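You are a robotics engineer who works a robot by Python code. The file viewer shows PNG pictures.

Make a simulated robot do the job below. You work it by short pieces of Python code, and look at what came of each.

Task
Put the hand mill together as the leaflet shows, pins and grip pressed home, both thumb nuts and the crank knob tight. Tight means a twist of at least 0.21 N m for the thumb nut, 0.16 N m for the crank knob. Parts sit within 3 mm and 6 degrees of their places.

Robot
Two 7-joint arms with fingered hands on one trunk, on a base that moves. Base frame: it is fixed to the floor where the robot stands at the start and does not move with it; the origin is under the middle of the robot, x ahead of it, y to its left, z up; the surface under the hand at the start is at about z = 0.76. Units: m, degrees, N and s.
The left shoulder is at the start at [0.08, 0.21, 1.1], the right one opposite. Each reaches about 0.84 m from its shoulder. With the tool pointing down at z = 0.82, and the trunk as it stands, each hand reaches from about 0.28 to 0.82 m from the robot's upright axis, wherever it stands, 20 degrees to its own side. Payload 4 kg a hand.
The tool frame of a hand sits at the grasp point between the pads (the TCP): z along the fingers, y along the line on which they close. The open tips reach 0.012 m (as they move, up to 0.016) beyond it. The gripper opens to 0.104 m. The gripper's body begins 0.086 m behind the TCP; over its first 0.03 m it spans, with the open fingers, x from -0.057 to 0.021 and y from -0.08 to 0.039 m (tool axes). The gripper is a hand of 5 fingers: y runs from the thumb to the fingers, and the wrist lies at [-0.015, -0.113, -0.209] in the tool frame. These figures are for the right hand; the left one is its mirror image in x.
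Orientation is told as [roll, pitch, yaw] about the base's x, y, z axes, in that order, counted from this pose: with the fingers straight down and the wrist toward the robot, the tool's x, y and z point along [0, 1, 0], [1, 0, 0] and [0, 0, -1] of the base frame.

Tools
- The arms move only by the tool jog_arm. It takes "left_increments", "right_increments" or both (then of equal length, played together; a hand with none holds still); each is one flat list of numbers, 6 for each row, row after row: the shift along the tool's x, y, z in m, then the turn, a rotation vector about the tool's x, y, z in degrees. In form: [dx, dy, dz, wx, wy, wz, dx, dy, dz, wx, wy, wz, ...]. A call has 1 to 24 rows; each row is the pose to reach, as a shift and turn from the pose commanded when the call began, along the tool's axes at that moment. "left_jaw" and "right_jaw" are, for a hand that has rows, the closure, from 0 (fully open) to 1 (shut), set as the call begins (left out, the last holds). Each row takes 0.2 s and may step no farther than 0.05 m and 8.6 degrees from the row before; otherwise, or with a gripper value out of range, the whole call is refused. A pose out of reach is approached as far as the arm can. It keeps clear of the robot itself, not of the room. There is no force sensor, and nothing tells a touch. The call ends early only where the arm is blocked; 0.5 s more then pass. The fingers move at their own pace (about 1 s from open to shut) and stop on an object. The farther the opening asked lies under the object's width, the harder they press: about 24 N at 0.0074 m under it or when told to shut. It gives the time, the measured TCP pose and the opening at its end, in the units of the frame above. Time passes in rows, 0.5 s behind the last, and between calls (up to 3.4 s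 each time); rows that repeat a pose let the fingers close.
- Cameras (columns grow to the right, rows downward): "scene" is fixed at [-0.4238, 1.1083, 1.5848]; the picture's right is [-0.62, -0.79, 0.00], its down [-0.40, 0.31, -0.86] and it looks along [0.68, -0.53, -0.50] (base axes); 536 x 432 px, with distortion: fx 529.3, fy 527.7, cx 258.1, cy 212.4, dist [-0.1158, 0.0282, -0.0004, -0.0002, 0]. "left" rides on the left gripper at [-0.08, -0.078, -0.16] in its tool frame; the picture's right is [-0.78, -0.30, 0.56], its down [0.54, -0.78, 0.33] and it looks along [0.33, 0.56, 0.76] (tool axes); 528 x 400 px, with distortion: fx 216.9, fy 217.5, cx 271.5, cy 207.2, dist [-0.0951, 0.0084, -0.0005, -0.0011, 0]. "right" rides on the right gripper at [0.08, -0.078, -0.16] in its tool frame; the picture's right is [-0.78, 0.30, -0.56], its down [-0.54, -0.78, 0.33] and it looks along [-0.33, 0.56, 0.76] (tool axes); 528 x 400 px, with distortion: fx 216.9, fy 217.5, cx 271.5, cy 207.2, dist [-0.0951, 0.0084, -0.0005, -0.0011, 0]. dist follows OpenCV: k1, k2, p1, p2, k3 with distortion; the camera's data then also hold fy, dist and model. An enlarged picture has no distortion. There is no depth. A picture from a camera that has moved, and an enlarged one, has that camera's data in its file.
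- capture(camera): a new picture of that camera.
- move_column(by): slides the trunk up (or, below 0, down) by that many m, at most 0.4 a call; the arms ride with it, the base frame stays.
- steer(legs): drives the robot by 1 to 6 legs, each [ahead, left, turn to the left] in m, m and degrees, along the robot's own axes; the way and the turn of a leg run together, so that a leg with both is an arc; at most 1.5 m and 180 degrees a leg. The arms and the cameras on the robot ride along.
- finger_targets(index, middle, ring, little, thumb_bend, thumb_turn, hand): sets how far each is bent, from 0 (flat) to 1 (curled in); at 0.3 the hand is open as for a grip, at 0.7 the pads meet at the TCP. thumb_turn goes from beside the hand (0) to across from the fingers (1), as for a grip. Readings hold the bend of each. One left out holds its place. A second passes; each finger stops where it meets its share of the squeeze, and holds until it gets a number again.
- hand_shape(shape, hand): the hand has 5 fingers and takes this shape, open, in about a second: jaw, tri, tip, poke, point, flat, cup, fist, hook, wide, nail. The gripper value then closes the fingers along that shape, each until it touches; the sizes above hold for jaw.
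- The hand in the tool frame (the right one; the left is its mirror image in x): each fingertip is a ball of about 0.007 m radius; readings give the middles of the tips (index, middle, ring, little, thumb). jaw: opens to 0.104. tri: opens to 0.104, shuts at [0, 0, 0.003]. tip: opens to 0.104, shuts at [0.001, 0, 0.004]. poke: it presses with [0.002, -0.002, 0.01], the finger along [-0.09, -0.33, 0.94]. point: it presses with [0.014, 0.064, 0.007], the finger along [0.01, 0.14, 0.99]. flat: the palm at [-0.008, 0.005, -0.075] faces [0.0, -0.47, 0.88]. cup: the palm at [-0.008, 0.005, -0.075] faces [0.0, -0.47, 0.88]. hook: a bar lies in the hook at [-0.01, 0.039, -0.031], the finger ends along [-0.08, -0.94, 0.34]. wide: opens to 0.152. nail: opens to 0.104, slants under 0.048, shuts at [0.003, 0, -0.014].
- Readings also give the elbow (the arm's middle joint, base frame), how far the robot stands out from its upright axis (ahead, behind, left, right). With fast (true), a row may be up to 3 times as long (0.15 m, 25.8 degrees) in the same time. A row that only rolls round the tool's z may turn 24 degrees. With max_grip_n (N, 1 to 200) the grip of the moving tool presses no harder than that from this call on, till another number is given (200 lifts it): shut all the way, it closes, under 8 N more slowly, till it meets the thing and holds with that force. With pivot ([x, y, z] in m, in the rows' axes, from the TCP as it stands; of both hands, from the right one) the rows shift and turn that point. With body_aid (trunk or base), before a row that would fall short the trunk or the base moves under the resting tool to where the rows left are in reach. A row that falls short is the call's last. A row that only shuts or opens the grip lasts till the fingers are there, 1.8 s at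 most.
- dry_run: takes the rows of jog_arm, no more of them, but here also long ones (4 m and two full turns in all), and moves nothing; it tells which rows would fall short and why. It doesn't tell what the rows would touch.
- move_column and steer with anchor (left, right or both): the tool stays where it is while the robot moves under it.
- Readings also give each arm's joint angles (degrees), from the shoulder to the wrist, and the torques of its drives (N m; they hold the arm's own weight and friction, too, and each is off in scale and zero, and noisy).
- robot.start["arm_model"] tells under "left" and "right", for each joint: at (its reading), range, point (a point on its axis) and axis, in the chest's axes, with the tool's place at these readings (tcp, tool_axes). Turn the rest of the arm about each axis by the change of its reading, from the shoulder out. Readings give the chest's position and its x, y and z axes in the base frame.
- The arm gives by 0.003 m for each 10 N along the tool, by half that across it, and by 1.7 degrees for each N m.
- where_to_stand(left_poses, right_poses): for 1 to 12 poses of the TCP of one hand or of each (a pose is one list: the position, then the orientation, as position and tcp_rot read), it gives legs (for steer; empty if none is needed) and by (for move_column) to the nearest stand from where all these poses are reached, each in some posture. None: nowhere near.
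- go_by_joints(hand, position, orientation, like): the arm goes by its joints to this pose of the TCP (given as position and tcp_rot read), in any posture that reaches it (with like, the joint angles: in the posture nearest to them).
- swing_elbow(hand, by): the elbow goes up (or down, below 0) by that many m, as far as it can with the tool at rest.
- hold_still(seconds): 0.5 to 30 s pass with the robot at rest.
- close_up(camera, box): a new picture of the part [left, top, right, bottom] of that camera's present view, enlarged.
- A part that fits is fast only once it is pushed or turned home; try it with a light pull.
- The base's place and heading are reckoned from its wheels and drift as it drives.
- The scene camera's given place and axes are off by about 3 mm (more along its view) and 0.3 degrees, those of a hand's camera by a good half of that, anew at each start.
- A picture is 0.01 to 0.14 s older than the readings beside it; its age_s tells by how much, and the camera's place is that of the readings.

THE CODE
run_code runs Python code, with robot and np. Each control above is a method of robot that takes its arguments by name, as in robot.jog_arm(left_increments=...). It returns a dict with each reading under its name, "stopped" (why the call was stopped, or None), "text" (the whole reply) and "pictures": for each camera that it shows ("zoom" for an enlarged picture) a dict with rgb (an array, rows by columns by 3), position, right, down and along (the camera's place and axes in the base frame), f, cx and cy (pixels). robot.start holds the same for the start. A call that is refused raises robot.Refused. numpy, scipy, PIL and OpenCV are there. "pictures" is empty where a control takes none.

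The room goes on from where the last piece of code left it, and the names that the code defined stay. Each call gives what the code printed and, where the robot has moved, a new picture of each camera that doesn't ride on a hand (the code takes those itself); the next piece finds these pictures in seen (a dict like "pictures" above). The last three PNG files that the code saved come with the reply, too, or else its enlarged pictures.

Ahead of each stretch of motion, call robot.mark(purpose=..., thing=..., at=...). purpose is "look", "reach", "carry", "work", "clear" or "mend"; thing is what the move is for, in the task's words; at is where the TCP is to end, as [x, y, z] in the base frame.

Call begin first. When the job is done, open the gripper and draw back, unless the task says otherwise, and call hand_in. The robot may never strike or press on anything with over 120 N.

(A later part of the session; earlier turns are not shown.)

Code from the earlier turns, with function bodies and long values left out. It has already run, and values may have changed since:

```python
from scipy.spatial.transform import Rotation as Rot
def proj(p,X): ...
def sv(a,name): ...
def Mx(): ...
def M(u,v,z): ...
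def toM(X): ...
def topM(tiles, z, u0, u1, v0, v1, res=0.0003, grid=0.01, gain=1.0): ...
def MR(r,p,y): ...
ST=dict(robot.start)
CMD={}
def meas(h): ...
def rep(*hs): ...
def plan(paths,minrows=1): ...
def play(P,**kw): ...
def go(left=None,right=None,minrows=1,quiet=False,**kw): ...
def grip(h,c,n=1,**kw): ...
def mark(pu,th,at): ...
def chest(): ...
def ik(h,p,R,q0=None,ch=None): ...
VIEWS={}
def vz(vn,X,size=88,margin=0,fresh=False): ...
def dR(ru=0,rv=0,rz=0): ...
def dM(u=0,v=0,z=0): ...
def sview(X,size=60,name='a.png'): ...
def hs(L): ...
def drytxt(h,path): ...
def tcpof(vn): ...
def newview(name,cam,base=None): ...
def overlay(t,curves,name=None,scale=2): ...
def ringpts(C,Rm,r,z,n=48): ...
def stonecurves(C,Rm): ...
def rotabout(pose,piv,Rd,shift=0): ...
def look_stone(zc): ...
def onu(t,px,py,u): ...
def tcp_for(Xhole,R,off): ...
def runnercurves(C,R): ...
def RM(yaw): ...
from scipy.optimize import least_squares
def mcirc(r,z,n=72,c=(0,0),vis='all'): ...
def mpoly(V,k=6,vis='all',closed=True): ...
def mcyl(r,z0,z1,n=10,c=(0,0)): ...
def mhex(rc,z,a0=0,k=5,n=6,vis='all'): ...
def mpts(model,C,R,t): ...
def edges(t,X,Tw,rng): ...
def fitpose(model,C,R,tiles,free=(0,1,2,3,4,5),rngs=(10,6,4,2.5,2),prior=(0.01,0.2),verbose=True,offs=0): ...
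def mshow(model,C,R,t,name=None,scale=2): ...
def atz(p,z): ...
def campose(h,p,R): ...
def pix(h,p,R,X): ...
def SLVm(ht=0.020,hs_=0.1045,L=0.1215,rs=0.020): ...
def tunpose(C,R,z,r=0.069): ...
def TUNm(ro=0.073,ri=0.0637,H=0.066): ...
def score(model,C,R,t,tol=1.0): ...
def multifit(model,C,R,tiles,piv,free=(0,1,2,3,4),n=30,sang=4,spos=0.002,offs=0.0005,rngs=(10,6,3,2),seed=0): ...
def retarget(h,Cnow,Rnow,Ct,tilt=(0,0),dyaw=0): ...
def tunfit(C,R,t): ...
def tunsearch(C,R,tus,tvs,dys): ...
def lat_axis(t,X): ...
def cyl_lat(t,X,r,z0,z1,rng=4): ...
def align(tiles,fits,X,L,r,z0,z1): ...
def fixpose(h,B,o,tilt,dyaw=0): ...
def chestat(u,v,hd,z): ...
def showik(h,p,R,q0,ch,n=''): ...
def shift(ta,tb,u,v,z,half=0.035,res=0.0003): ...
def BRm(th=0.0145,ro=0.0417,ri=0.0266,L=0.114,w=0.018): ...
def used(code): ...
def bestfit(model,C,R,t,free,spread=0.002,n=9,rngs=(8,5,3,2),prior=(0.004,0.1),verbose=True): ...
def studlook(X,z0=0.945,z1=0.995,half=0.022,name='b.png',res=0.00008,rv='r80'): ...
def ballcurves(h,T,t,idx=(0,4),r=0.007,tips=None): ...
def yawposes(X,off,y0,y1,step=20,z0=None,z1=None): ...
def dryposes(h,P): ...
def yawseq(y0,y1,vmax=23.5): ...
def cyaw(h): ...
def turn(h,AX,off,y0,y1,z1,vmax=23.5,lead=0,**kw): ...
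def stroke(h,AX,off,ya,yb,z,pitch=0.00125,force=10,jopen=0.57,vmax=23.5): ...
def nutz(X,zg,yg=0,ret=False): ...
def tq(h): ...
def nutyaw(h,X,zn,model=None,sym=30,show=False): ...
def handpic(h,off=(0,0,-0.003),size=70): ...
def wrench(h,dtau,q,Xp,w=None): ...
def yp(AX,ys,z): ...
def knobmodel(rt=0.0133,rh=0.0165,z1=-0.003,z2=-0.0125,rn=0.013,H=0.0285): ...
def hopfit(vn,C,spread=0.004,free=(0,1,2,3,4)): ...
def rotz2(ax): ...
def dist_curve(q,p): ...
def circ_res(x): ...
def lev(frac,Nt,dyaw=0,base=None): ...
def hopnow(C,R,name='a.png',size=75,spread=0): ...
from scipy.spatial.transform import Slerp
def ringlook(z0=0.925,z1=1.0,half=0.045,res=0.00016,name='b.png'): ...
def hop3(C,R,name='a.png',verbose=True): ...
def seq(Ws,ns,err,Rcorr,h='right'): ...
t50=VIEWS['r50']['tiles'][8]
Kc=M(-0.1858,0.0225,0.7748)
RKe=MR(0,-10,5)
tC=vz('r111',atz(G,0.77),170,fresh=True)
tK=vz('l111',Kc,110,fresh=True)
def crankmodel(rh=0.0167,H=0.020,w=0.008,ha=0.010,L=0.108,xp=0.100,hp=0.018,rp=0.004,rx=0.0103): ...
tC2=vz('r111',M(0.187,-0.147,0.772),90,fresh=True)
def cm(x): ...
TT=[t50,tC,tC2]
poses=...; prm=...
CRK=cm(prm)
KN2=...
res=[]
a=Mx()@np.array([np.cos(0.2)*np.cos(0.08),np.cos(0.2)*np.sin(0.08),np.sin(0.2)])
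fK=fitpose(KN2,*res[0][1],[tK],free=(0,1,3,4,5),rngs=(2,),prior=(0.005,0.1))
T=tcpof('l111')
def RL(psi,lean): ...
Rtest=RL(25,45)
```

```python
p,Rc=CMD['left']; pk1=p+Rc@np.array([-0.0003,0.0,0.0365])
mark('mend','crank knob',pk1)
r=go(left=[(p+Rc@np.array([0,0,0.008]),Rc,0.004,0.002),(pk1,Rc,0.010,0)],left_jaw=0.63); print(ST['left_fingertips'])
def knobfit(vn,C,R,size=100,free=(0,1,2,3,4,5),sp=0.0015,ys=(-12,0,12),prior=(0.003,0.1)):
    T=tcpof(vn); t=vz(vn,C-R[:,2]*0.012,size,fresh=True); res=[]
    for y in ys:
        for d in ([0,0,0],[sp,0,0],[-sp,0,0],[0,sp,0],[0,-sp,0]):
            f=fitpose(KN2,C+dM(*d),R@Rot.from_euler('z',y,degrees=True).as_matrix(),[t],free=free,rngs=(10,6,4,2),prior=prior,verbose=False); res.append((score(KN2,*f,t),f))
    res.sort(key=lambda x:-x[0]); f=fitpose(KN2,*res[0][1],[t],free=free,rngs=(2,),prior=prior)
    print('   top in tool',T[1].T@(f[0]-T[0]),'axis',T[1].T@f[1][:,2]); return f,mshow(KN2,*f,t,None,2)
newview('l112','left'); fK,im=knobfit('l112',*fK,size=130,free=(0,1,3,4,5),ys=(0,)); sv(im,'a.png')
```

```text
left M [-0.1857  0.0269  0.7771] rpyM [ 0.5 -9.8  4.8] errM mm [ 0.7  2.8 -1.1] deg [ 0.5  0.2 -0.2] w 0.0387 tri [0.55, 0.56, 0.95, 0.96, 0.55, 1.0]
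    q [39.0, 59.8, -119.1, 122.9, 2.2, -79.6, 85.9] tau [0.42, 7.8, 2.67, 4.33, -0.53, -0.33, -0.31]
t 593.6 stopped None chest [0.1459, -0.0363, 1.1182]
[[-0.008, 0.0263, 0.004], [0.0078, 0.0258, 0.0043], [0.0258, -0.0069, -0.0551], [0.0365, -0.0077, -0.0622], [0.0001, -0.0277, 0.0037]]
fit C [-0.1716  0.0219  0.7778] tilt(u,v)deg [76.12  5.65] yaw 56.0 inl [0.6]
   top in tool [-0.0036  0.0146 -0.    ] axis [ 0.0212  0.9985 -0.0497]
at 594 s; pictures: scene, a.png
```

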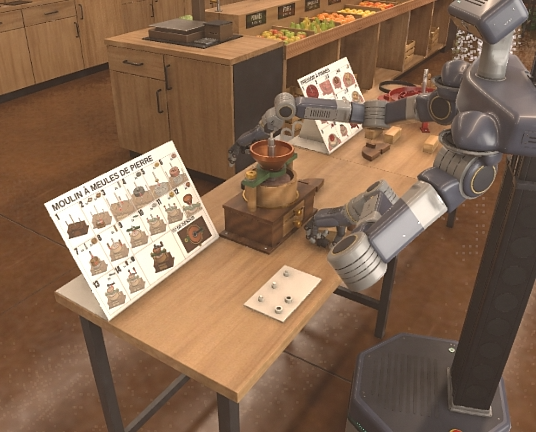

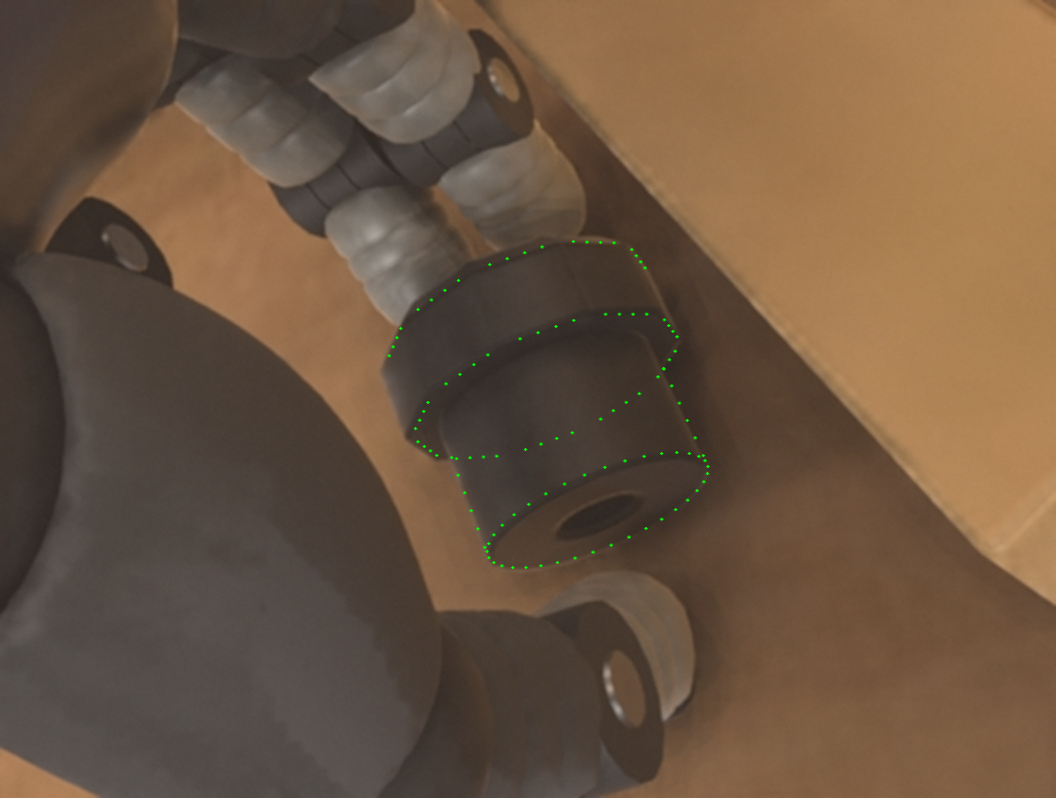

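```python
p,Rc=CMD['left']; p1=p+Rc@np.array([-0.0015,0,-0.002])
mark('mend','crank knob',p1+dM(0,0.008,0.025))
r=play({'left':[(p1,Rc)]*5},left_jaw=1.0,max_grip_n=12); print(ST['left_fingertips'],ST['left_width'])
r=go(left=[(p1+dM(0,0.002,0.008),Rc,0.006,0.002),(p1+dM(0,0.012,0.028),Rc,0.012,0)]); print(ST['left_fingertips'])
newview('l113','left'); T=tcpof('l113'); fK,im=knobfit('l113',T[0]+T[1]@np.array([-0.002,0.0135,0.002]),fK[1],size=130,ys=(0,)); sv(im,'a.png')
```

```text
[[-0.0086, 0.0185, 0.0039], [0.0094, 0.0179, 0.0042], [0.0251, -0.0064, -0.0606], [0.0355, -0.0072, -0.0662], [-0.0003, -0.0188, 0.003]] 0.0225
left M [-0.1866  0.035   0.8078] rpyM [ 0.4 -9.7  4.8] errM mm [ 0.   0.4 -0.4] deg [ 0.4  0.3 -0.2] w 0.0214 tri [0.63, 0.62, 1.0, 1.0, 0.61, 1.0]
    q [40.2, 63.2, -114.4, 127.0, 7.8, -81.4, 83.1] tau [0.64, 8.11, 2.82, 3.58, -0.8, -0.1, -0.26]
t 596.3 stopped None chest [0.146, -0.0362, 1.1186]
[[-0.0078, 0.0166, 0.0041], [0.0092, 0.0172, 0.0037], [0.0255, -0.0051, -0.0646], [0.0377, -0.0047, -0.0704], [-0.0003, -0.0188, 0.003]]
fit C [-0.175   0.0339  0.807 ] tilt(u,v)deg [79.6   4.19] yaw 61.0 inl [0.51]
   top in tool [-0.0014  0.0116  0.0005] axis [-0.0054  1.      0.0051]
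at 596 s; pictures: scene, a.png
```

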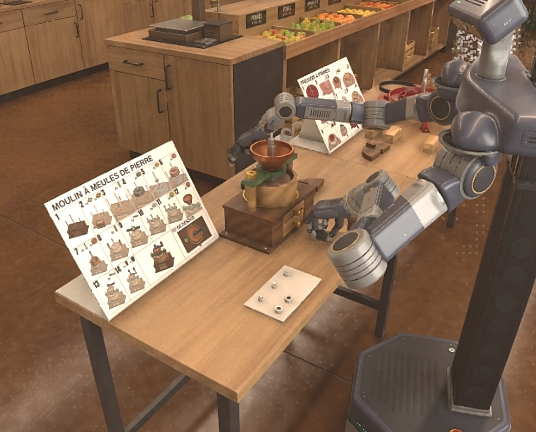

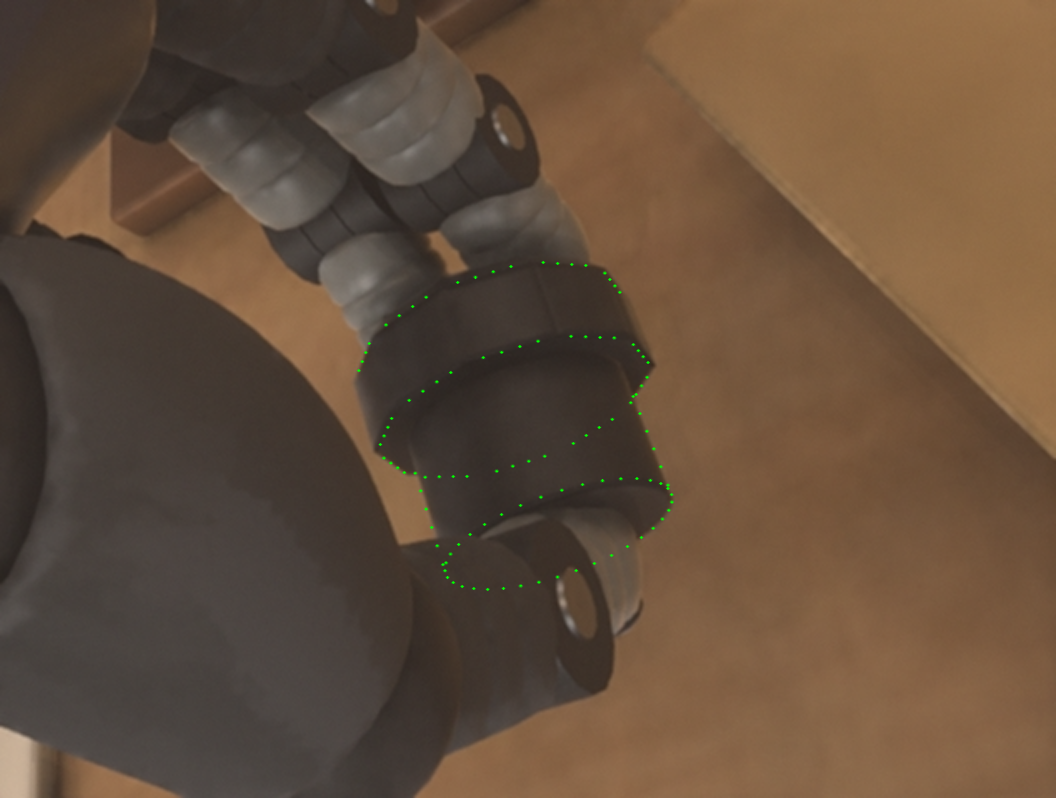

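```python
kT=np.array([-0.0014,0.0116,0.0005]); Rl=MR(0,-12,-66)
Ktop=M(-0.095,0.325,0.7785); pl_=tcp_for(Ktop,Rl,kT)
path=[(M(-0.185,0.15,0.83),MR(0,-10,-15),0.035,0.05),(pl_+dM(-0.01,-0.015,0.035),Rl,0.03,0.02),(pl_+dM(0,0,0.004),Rl,0.012,0)]
print(drytxt('left',path),len(plan({'left':path})['left']))
mark('mend','crank knob',pl_)
r=go(left=path); print(ST['left_fingertips'],toM(np.array(ST['left_elbow'])))
newview('l114','left'); T=tcpof('l114'); fK,im=knobfit('l114',T[0]+T[1]@kT,T[1]@tcpof('l113')[1].T@fK[1],size=130,ys=(0,)); sv(im,'a.png')
ts=sview(fK[0],35,None); f2=fitpose(KN2,*fK,[ts],prior=(0.003,0.05)); mshow(KN2,*f2,ts,'b.png',2);
```

```text
every row is in reach 17
left M [-0.098   0.3377  0.7797] rpyM [  0.  -11.6 -65.8] errM mm [ 0.4  1.7 -0.9] deg [0.4 0.2 0.1] w 0.0205 tri [0.63, 0.63, 1.0, 1.0, 0.62, 1.0]
    q [42.2, 67.4, -66.4, 30.9, 106.6, -90.9, -101.7] tau [0.76, 16.69, 2.65, 3.25, 1.15, -0.43, -0.21]
t 602.2 stopped None chest [0.1465, -0.0352, 1.1178]
[[-0.0081, 0.0166, 0.004], [0.0092, 0.0172, 0.0037], [0.0251, -0.0039, -0.0653], [0.0377, -0.0047, -0.0704], [0.0001, -0.0182, 0.0036]] [-0.4106  0.3351  0.9962]
fit C [-0.0979  0.327   0.7835] tilt(u,v)deg [ 22.25 -64.62] yaw -18.3 inl [0.45]
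   top in tool [-0.0034  0.0097 -0.0033] axis [-0.0221  0.9998  0.0003]
fit C [-0.1182  0.3548  0.8111] tilt(u,v)deg [ 22.52 -65.19] yaw -16.9 inl [0.29]
at 602 s; pictures: scene, a.png, b.png
```

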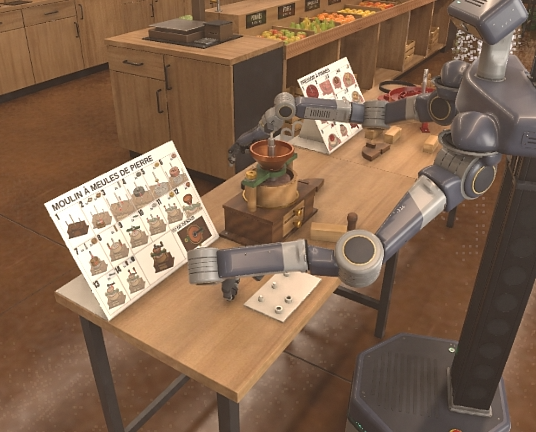

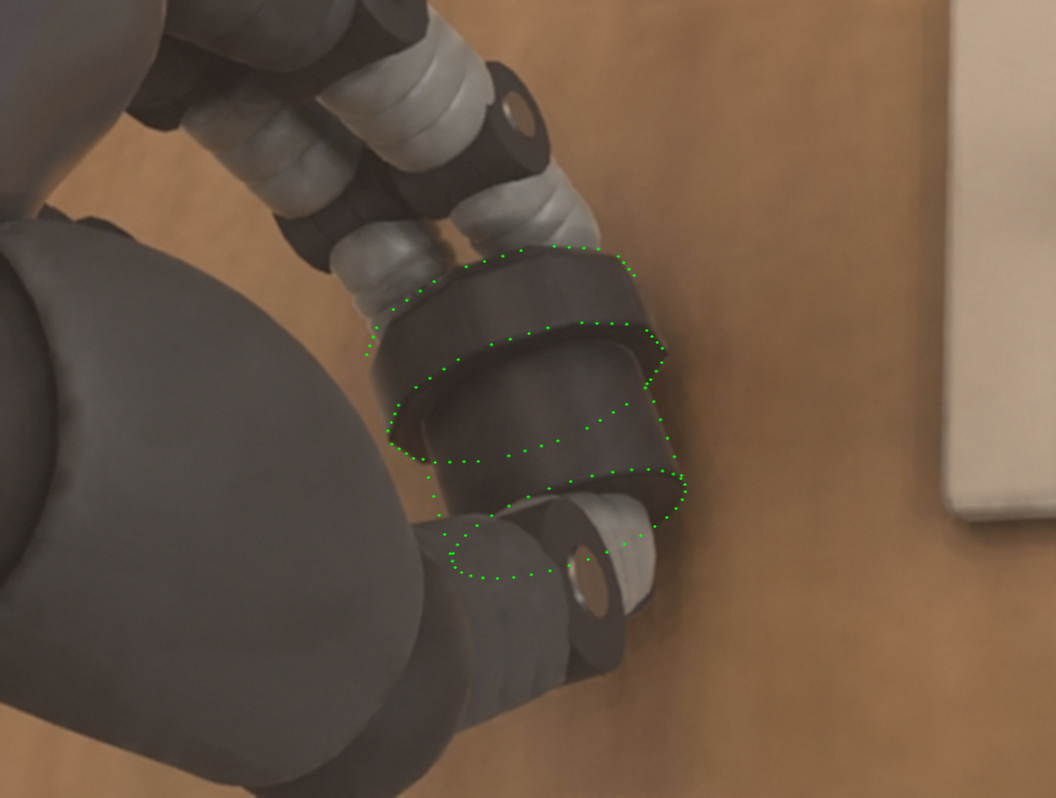

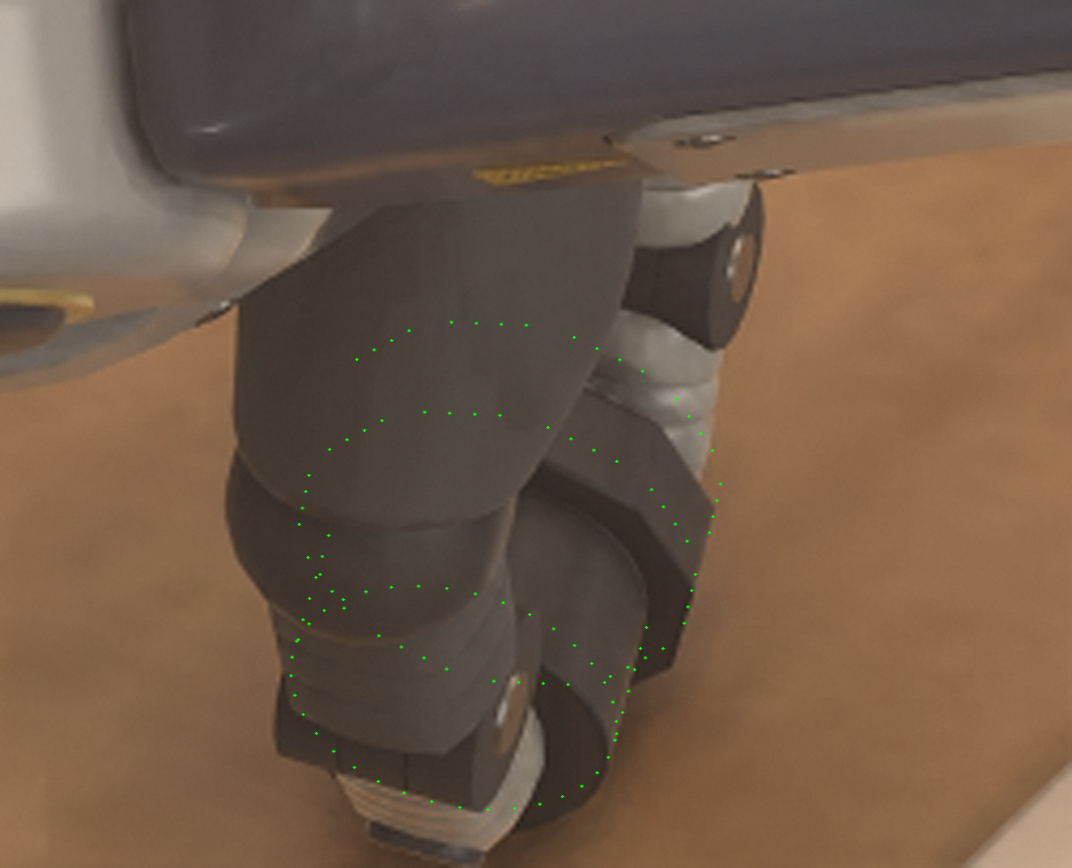

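```python
p,Rc=CMD['left']; p1=p+dM(0,0,-0.004)
mark('mend','crank knob',p1)
r=go(left=[(p1,Rc,0.002,0)],quiet=True)
r=play({'left':[(p1,Rc),(p1+dM(0,0,0.002),Rc),(p1+dM(0,0,0.012),Rc),(p1+dM(0,0,0.032),Rc)]},left_jaw=0.5); rep('left')
newview('l115','left'); fK,im=knobfit('l115',M(-0.0955,0.325,0.7778),fK[1],size=110,free=(0,1,3,4,5),sp=0.003); sv(im,'a.png')
aM=Mx().T@fK[1][:,2]; print('az',np.degrees(np.arctan2(aM[1],aM[0])),'elev',np.degrees(np.arcsin(aM[2])))
```

```text
left M [-0.1007  0.337   0.8082] rpyM [  0.1 -11.5 -65.8] errM mm [-2.4  0.9 -0.4] deg [0.5 0.1 0.2] w 0.0533 tri [0.5, 0.5, 0.95, 0.96, 0.5, 1.0]
    q [44.3, 69.7, -67.9, 35.6, 108.8, -91.8, -97.7] tau [0.69, 15.81, 3.15, 3.23, 1.13, -0.49, -0.28]
t 605.1 stopped None chest [0.1466, -0.0352, 1.1176]
fit C [-0.0954  0.3253  0.7778] tilt(u,v)deg [ 23.4  -63.48] yaw -40.3 inl [0.42]
   top in tool [0.0006 0.0062 0.0313] axis [-0.0012  1.     -0.0058]
az -66.06550890787305 elev 11.785715449339413
at 605 s; pictures: scene, a.png
```

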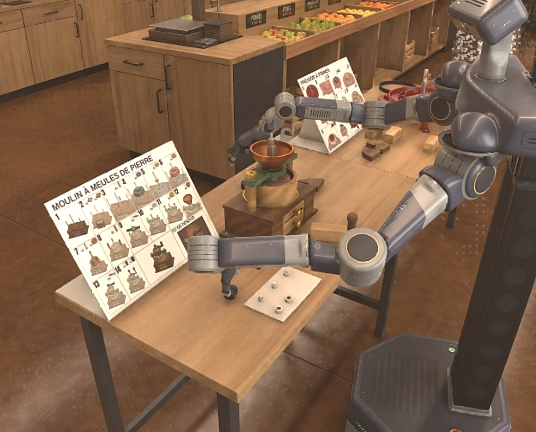

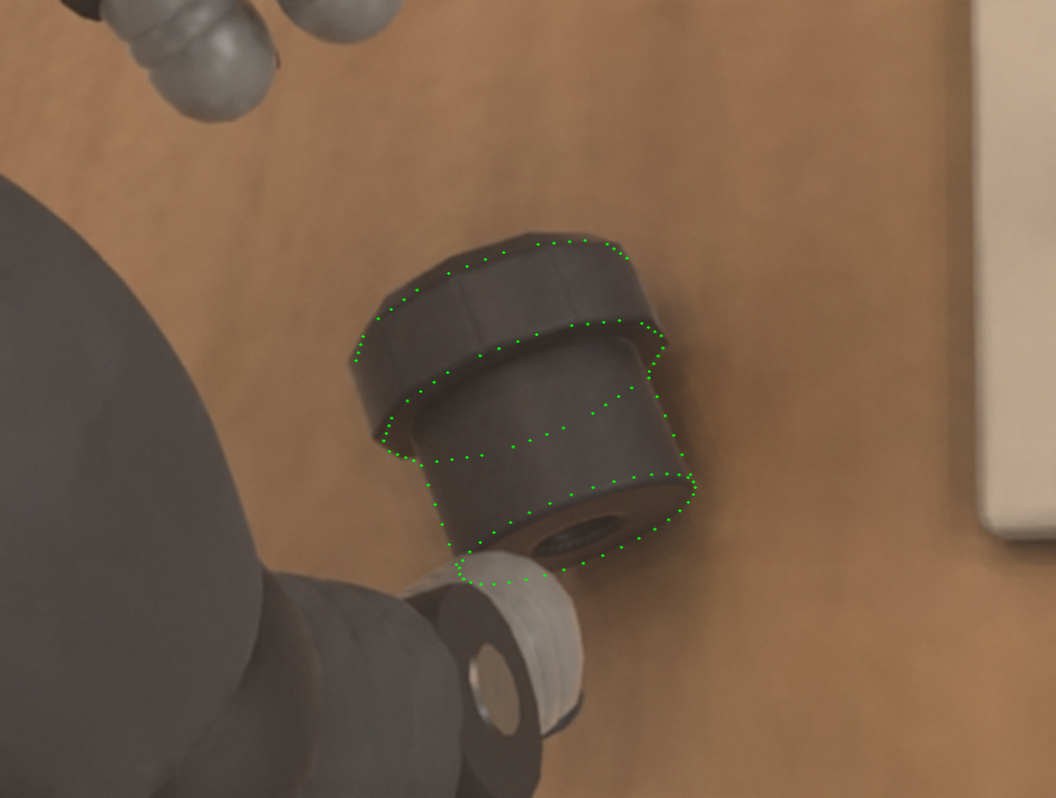

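```python
ts=sview(M(-0.06,0.11,0.82),70,'a.png'); tl=VIEWS['l104']['fix']
for z in (0.838,0.845):
    sv(hs([topM([ts],z,-0.13,0.0,0.06,0.19,0.0004,0.01,1.8),topM([tl],z,-0.13,0.0,0.06,0.19,0.0004,0.01,1.8),topM([VIEWS['r110']['fix']],z,-0.13,0.0,0.06,0.19,0.0004,0.01,1.8)]),'b.png' if z<0.84 else 'c.png')
```

```text
at 605 s; pictures: a.png, b.png, c.png
```

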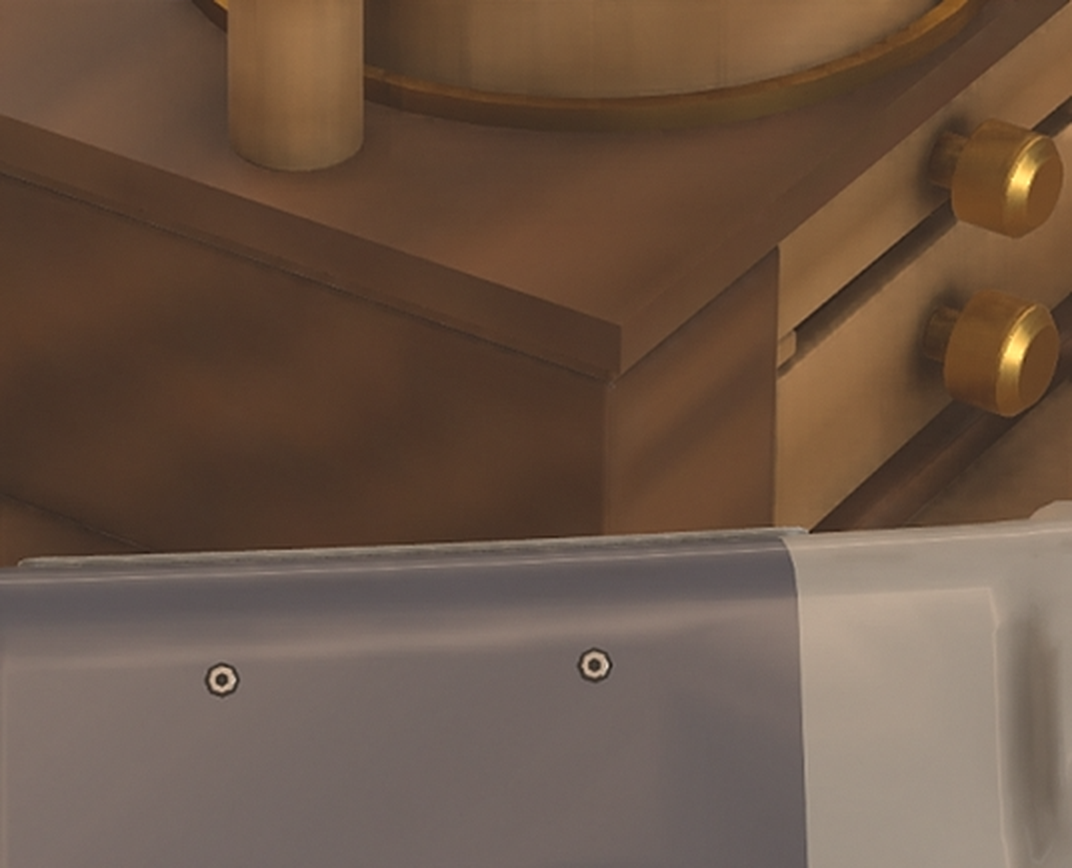

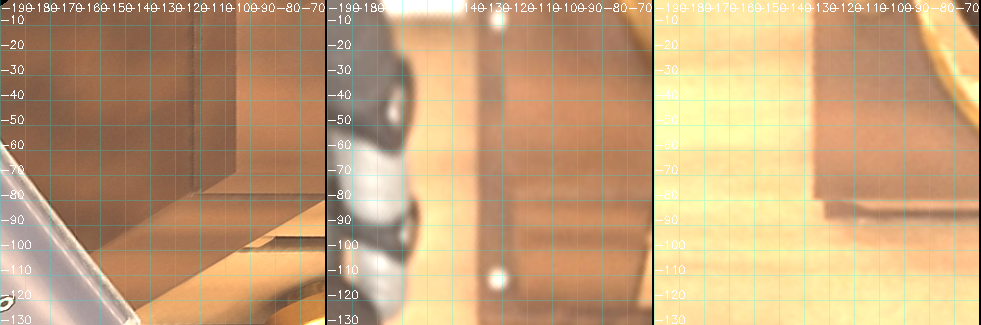

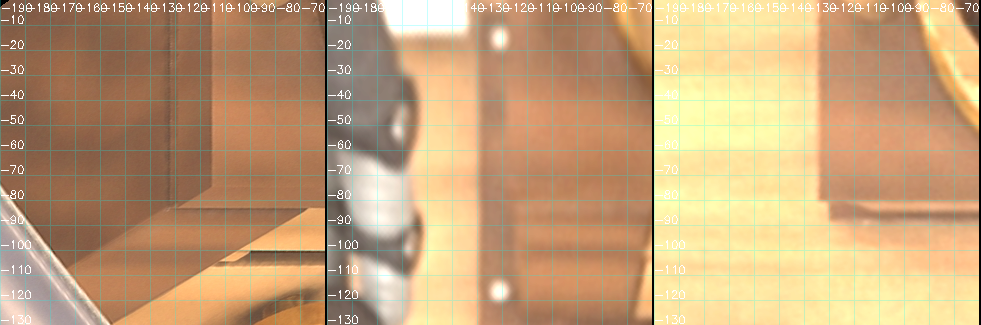

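```python
Rp=RL(20,46); a=fK[1][:,2]; band=fK[0]-a*0.0075
pP=tcp_for(band,Rp,np.array([0.0003,-0.001,0.0035]))
sl=Slerp([0,1],Rot.from_matrix([CMD['left'][1],Rp]))
path=[(atz(pP,0.825),sl(0.5).as_matrix(),0.02,0.01),(atz(pP,0.815),Rp,0.02,0)]
print(drytxt('left',path+[(pP,Rp,0.01,0)]),toM(pP))
for pp,RR in plan({'left':path})['left']: print(toM(pp+RR@[-0.08,-0.078,-0.16]).round(3),toM(pp+RR@[0.015,-0.113,-0.209]).round(2))
mark('mend','crank knob',atz(pP,0.815))
r=go(left=path); print(ST['left_fingertips'],toM(np.array(ST['left_elbow'])))
newview('l116','left'); fK,im=knobfit('l116',*fK,size=110,free=(0,1,3,4,5),sp=0.002); sv(im,'a.png')
T=tcpof('l116'); print('band in tool',T[1].T@(fK[0]-fK[1][:,2]*0.0075-T[0]), 'M',toM(T[0]))
```

```text
every row is in reach [-0.0965  0.3298  0.7785]
[-0.219  0.395  0.951] [-0.15  0.48  0.99]
[-0.223  0.383  0.953] [-0.16  0.47  1.  ]
[-0.225  0.372  0.955] [-0.17  0.46  1.  ]
[-0.228  0.36   0.956] [-0.18  0.45  1.01]
[-0.229  0.348  0.958] [-0.18  0.43  1.01]
[-0.23   0.336  0.958] [-0.19  0.42  1.02]
[-0.231  0.324  0.959] [-0.19  0.41  1.02]
[-0.231  0.313  0.959] [-0.2   0.4   1.02]
[-0.23   0.301  0.958] [-0.2   0.39  1.02]
[-0.228  0.289  0.958] [-0.21  0.37  1.03]
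[-0.226  0.277  0.957] [-0.21  0.36  1.03]
[-0.224  0.266  0.955] [-0.21  0.35  1.03]
[-0.221  0.255  0.954] [-0.21  0.34  1.03]
[-0.217  0.244  0.952] [-0.21  0.32  1.03]
[-0.213  0.234  0.948] [-0.21  0.31  1.03]
[-0.208  0.224  0.944] [-0.21  0.3   1.03]
[-0.203  0.214  0.939] [-0.21  0.28  1.03]
[-0.197  0.205  0.934] [-0.21  0.27  1.02]
[-0.191  0.197  0.929] [-0.21  0.26  1.02]
[-0.184  0.189  0.923] [-0.21  0.25  1.02]
[-0.177  0.181  0.917] [-0.2   0.24  1.01]
[-0.17   0.174  0.912] [-0.2   0.22  1.01]
[-0.162  0.168  0.905] [-0.19  0.21  1.  ]
[-0.154  0.162  0.899] [-0.19  0.2   1.  ]
[-0.145  0.156  0.893] [-0.18  0.19  0.99]
[-0.136  0.152  0.886] [-0.17  0.18  0.99]
[-0.127  0.148  0.88 ] [-0.17  0.17  0.98]
[-0.118  0.145  0.873] [-0.16  0.17  0.98]
[-0.111  0.143  0.869] [-0.15  0.16  0.97]
left M [-0.0964  0.3308  0.814 ] rpyM [46.  -0.1 19.9] errM mm [ 0.1  1.  -1. ] deg [ 0.  -0.1 -0.1] w 0.0531 tri [0.5, 0.5, 0.95, 0.96, 0.5, 1.0]
    q [40.4, 60.8, -90.9, 88.3, 4.4, -91.6, 33.4] tau [0.49, 11.92, 3.73, 3.76, -0.91, -0.42, -0.2]
t 611.8 stopped None chest [0.1455, -0.0369, 1.1165]
[[-0.0091, 0.0334, 0.0038], [0.0096, 0.0326, 0.0042], [0.0254, -0.0066, -0.0564], [0.036, -0.008, -0.0614], [0.0, -0.0339, 0.0033]] [-0.4119  0.3246  0.9678]
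fit C [-0.0949  0.3259  0.7778] tilt(u,v)deg [ 19.83 -64.96] yaw -118.9 inl [0.47]
   top in tool [-0.0292 -0.0009  0.0208] axis [-0.4919  0.012  -0.8705]
band in tool [-0.0255 -0.001   0.0273] M [-0.096   0.3313  0.8132]
at 612 s; pictures: scene, a.png
```

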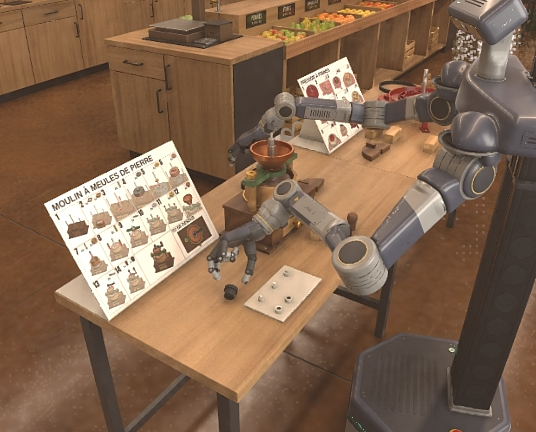

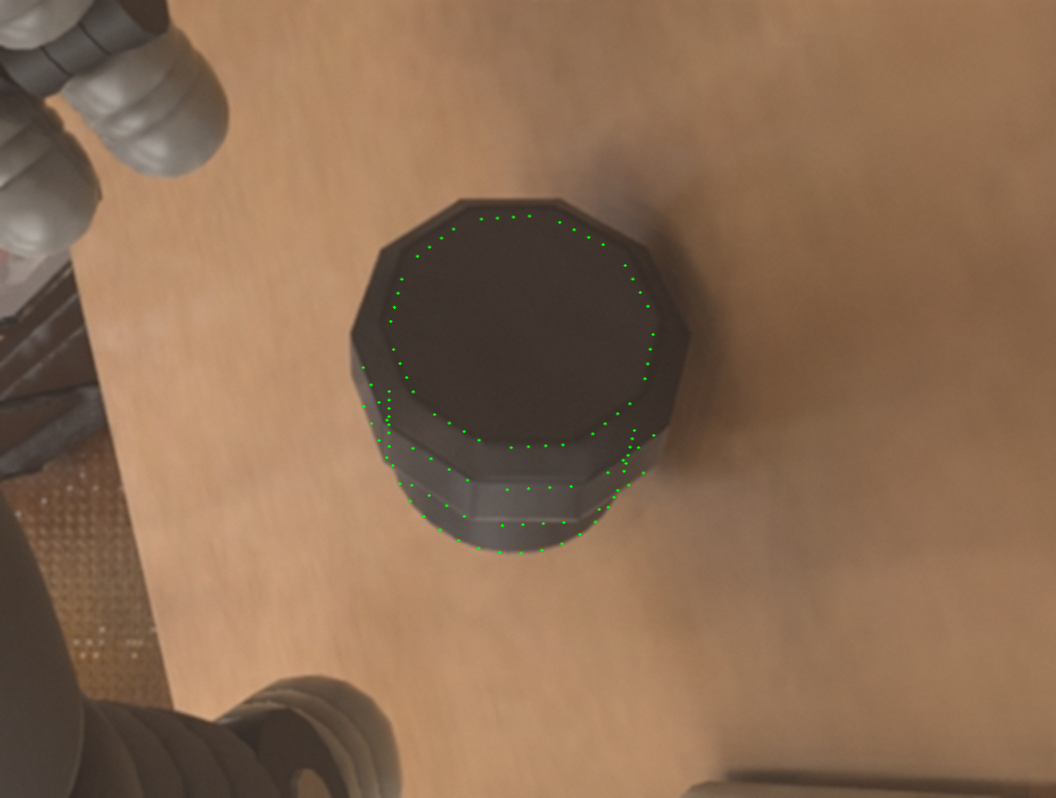

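```python
p,Rc=CMD['left']; p1=atz(p,0.7792)+dM(0.0003,-0.0008,0)
mark('mend','crank knob',p1)
r=go(left=[(p1,Rc,0.009,0)],left_jaw=0.53)
newview('l117','left'); fK,im=knobfit('l117',*fK,size=110,free=(0,1,3,4,5),sp=0.002); sv(im,'a.png')
T=tcpof('l117'); print('band in tool',T[1].T@(fK[0]-fK[1][:,2]*0.0075-T[0]), 'M',toM(T[0]))
sview(M(-0.1,0.25,0.8),110,'b.png');
```

```text
left M [-0.0958  0.3302  0.7781] rpyM [46.5  0.1 20. ] errM mm [ 0.5  1.2 -1.1] deg [ 0.4  0.3 -0.1] w 0.0489 tri [0.51, 0.52, 0.95, 0.96, 0.5, 1.0]
    q [39.7, 57.3, -93.4, 84.0, 1.0, -88.2, 35.9] tau [1.18, 11.83, 3.14, 3.54, -0.96, -0.27, -0.21]
t 613.0 stopped None chest [0.1455, -0.037, 1.1165]
fit C [-0.095   0.3225  0.7778] tilt(u,v)deg [ 20.34 -65.41] yaw -127.6 inl [0.47]
   top in tool [-0.0036 -0.0017 -0.005 ] axis [-0.5047  0.0166 -0.8632]
band in tool [ 0.0002 -0.0019  0.0015] M [-0.0954  0.3288  0.7769]
at 613 s; pictures: scene, a.png, b.png
```

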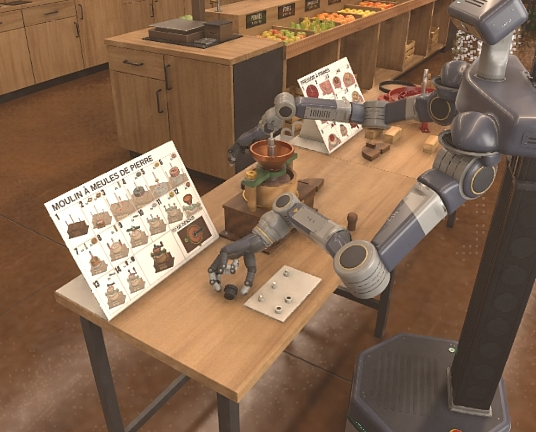

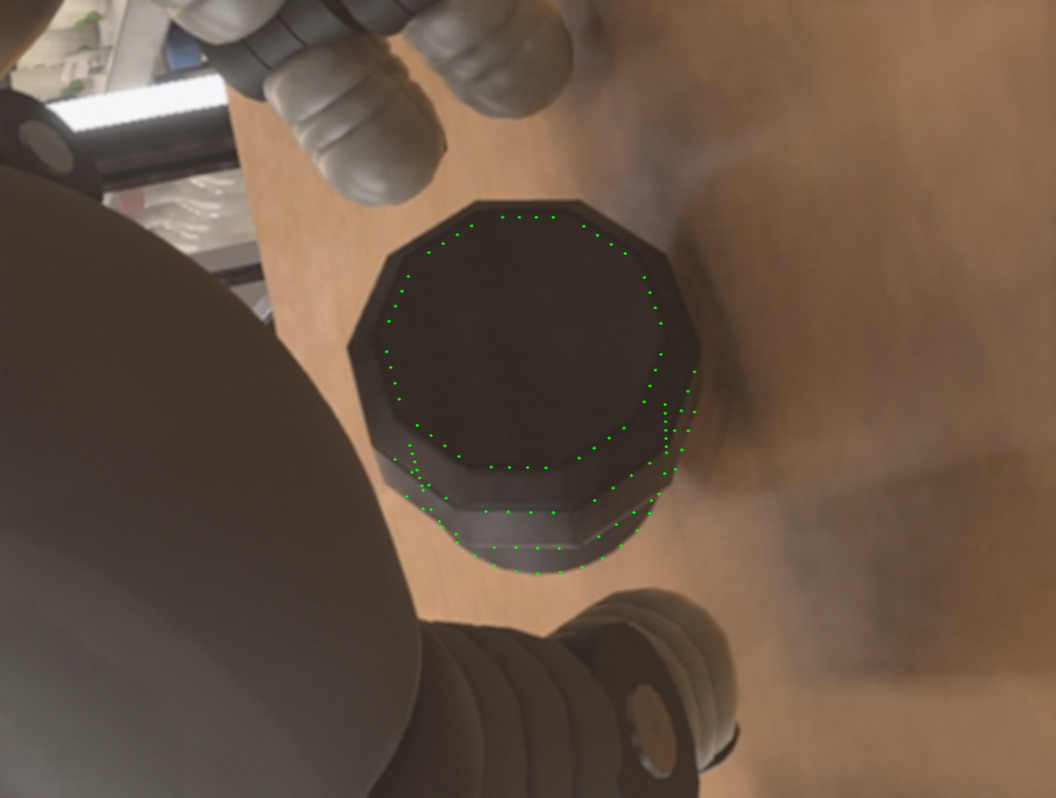

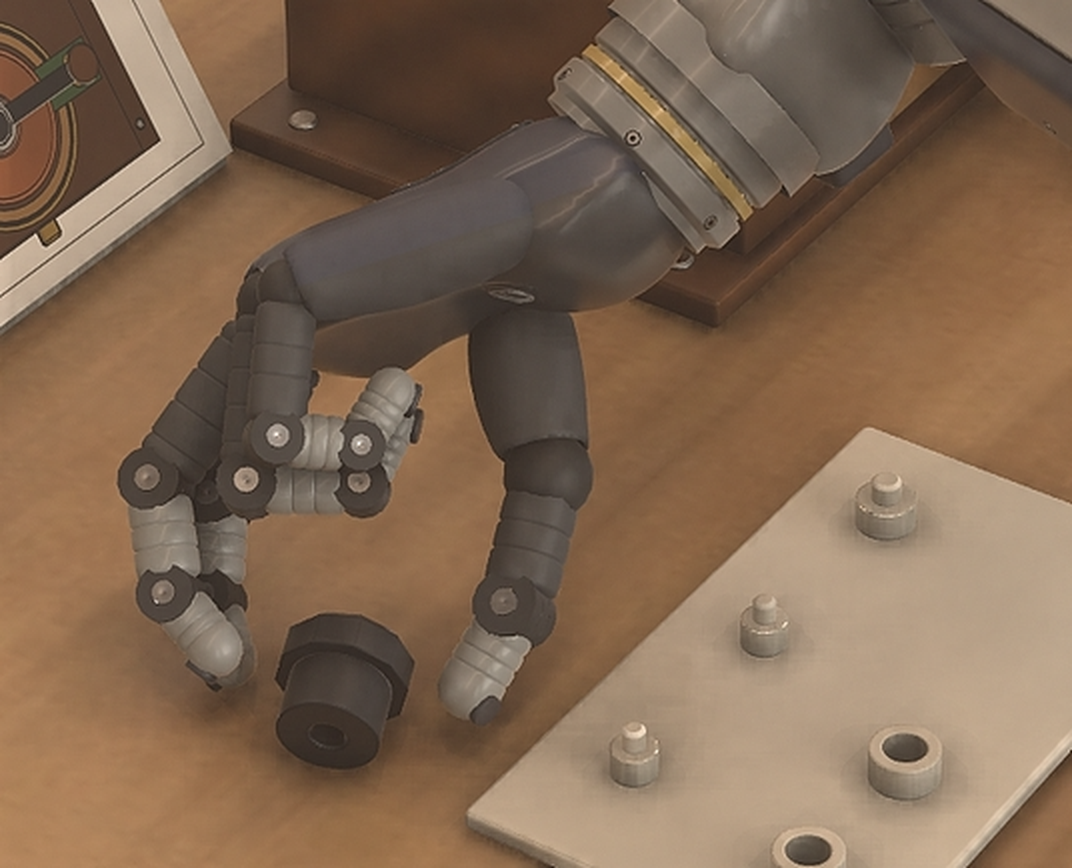

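```python
p,Rc=CMD['left']
r=grip('left',1.0,max_grip_n=12)
mark('mend','crank knob',p+dM(0,0,0.022))
r=go(left=[(p+dM(0,0,0.008),Rc,0.005,0.002),(p+dM(0,0,0.022),Rc,0.012,0)]); print(ST['left_fingertips'])
def knob2(C,R,sp=0.002):
    newview('lk','left'); T=tcpof('lk'); th=vz('lk',C-R[:,2]*0.012,100,fresh=True); ts=sview(C-R[:,2]*0.014,32,None); res=[]
    for y in (-12,0,12):
        for d in ([0,0,0],[sp,0,0],[-sp,0,0],[0,sp,0],[0,-sp,0],[0,0,sp],[0,0,-sp]):
            f=fitpose(KN2,C+dM(*d),R@Rot.from_euler('z',y,degrees=True).as_matrix(),[th,ts],rngs=(10,6,4,2),prior=(0.004,0.15),verbose=False,offs=0.001); res.append((score(KN2,*f,th,3)+score(KN2,*f,ts,3),f))
    res.sort(key=lambda x:-x[0]); f=fitpose(KN2,*res[0][1],[th,ts],rngs=(6,4,2),prior=(0.004,0.15),offs=0.001); p,Rt=meas('left')
    print('   top in tool',Rt.T@(f[0]-p),'axis',Rt.T@f[1][:,2]); sv(hs([mshow(KN2,*f,t,None,1) for t in (th,ts)]),'a.png'); return f
fK=knob2(M(-0.0954,0.3253,0.7778+0.022),fK[1])
```

```text
left M [-0.0958  0.3299  0.7785] rpyM [46.5  0.1 20. ] errM mm [ 0.5  0.9 -0.7] deg [ 0.4  0.3 -0.1] w 0.0291 tri [0.61, 0.6, 0.96, 0.97, 0.58, 1.0]
    q [39.7, 57.3, -93.4, 84.0, 1.0, -88.3, 35.9] tau [0.97, 12.01, 3.31, 3.52, -0.94, -0.39, -0.23]
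t 614.5 stopped None chest [0.1455, -0.037, 1.1165]
    tips [[-0.0084, 0.0192, 0.0035], [0.0086, 0.0197, 0.0036], [0.0251, -0.0069, -0.0568], [0.0362, -0.0083, -0.0628], [-0.0007, -0.0232, 0.0028]]
left M [-0.0957  0.3298  0.8023] rpyM [46.3  0.2 19.8] errM mm [0.5 0.8 1.1] deg [ 0.2  0.3 -0.2] w 0.0271 tri [0.61, 0.6, 1.0, 1.0, 0.59, 1.0]
    q [39.8, 59.5, -92.1, 86.5, 3.1, -90.6, 34.4] tau [0.72, 12.04, 4.08, 3.18, -1.0, -0.39, -0.26]
t 615.6 stopped None chest [0.1465, -0.0351, 1.1173]
[[-0.0084, 0.0192, 0.0035], [0.0086, 0.0197, 0.0036], [0.0251, -0.0061, -0.0656], [0.0359, -0.0068, -0.0701], [-0.0007, -0.0232, 0.0028]]
fit C [-0.0975  0.3272  0.803 ] tilt(u,v)deg [ 22.06 -62.65] yaw -127.2 inl [0.29, 0.44] offs [[0.3, -0.1, -0.5], [-0.4, 0.2, 0.7]]
   top in tool [-0.0008 -0.0026 -0.0018] axis [-0.4739  0.0507 -0.8791]
at 616 s; pictures: scene, a.png
```

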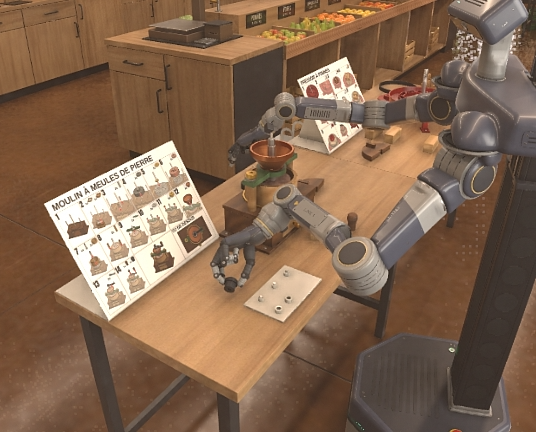

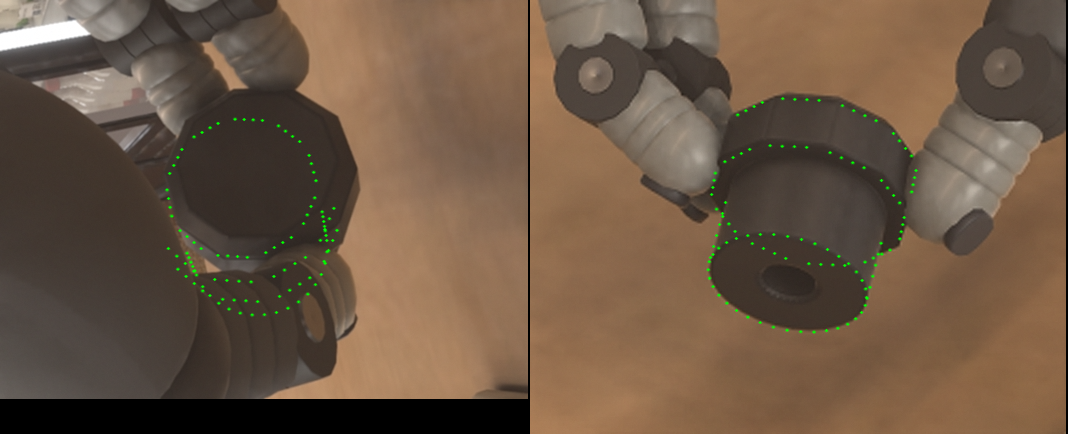

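```python
p,Rt=meas('left'); aK=np.array([-0.485,0.035,-0.874]); aK/=np.linalg.norm(aK); kT=np.array([-0.002,-0.002,-0.0025])
axw=Rt@aK; top=p+Rt@kT; base=(p,Rt,axw,top)
Rcorr=Rt.T@CMD['left'][1]
w1=lev(0.5,M(-0.097,0.32,0.806),0,base); w2=lev(1,M(-0.097,0.31,0.7935),0,base)
path=[(w1[0],w1[1]@Rcorr,0.02,0.005),(w2[0],w2[1]@Rcorr,0.02,0)]
print(drytxt('left',path),len(plan({'left':path})['left']))
kR=Rt.T@fK[1]
mark('mend','crank knob',w2[0])
r=go(left=path); print(ST['left_fingertips'],toM(np.array(ST['left_elbow'])))
p,Rt=meas('left'); fK=knob2(p+Rt@kT,Rt@kR); sview(fK[0],60,'b.png');
```

```text
every row is in reach 22
left M [-0.0953  0.3128  0.7911] rpyM [-29.   -2.   21.7] errM mm [-0.1  1.5  0.7] deg [0.3 0.  0.2] w 0.0274 tri [0.61, 0.61, 1.0, 1.0, 0.59, 1.0]
    q [67.3, 44.0, -66.4, 81.8, 65.2, -58.7, 6.9] tau [0.59, 10.9, 3.22, 5.5, 0.7, 0.54, -0.35]
t 620.5 stopped None chest [0.1449, -0.0363, 1.1171]
[[-0.0084, 0.0192, 0.0035], [0.0097, 0.0192, 0.0033], [0.0247, -0.0051, -0.0656], [0.0377, -0.0043, -0.0711], [-0.0004, -0.0223, 0.0023]] [-0.5333  0.2887  0.8961]
fit C [-0.0968  0.3125  0.7963] tilt(u,v)deg [1.44 0.95] yaw -87.4 inl [0.48, 0.14] offs [[-0.1, -0.2, 0.4], [0.1, 0.2, -0.4]]
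   top in tool [-0.0023 -0.0013 -0.0048] axis [-0.4784  0.0644 -0.8758]
at 620 s; pictures: scene, a.png, b.png
```

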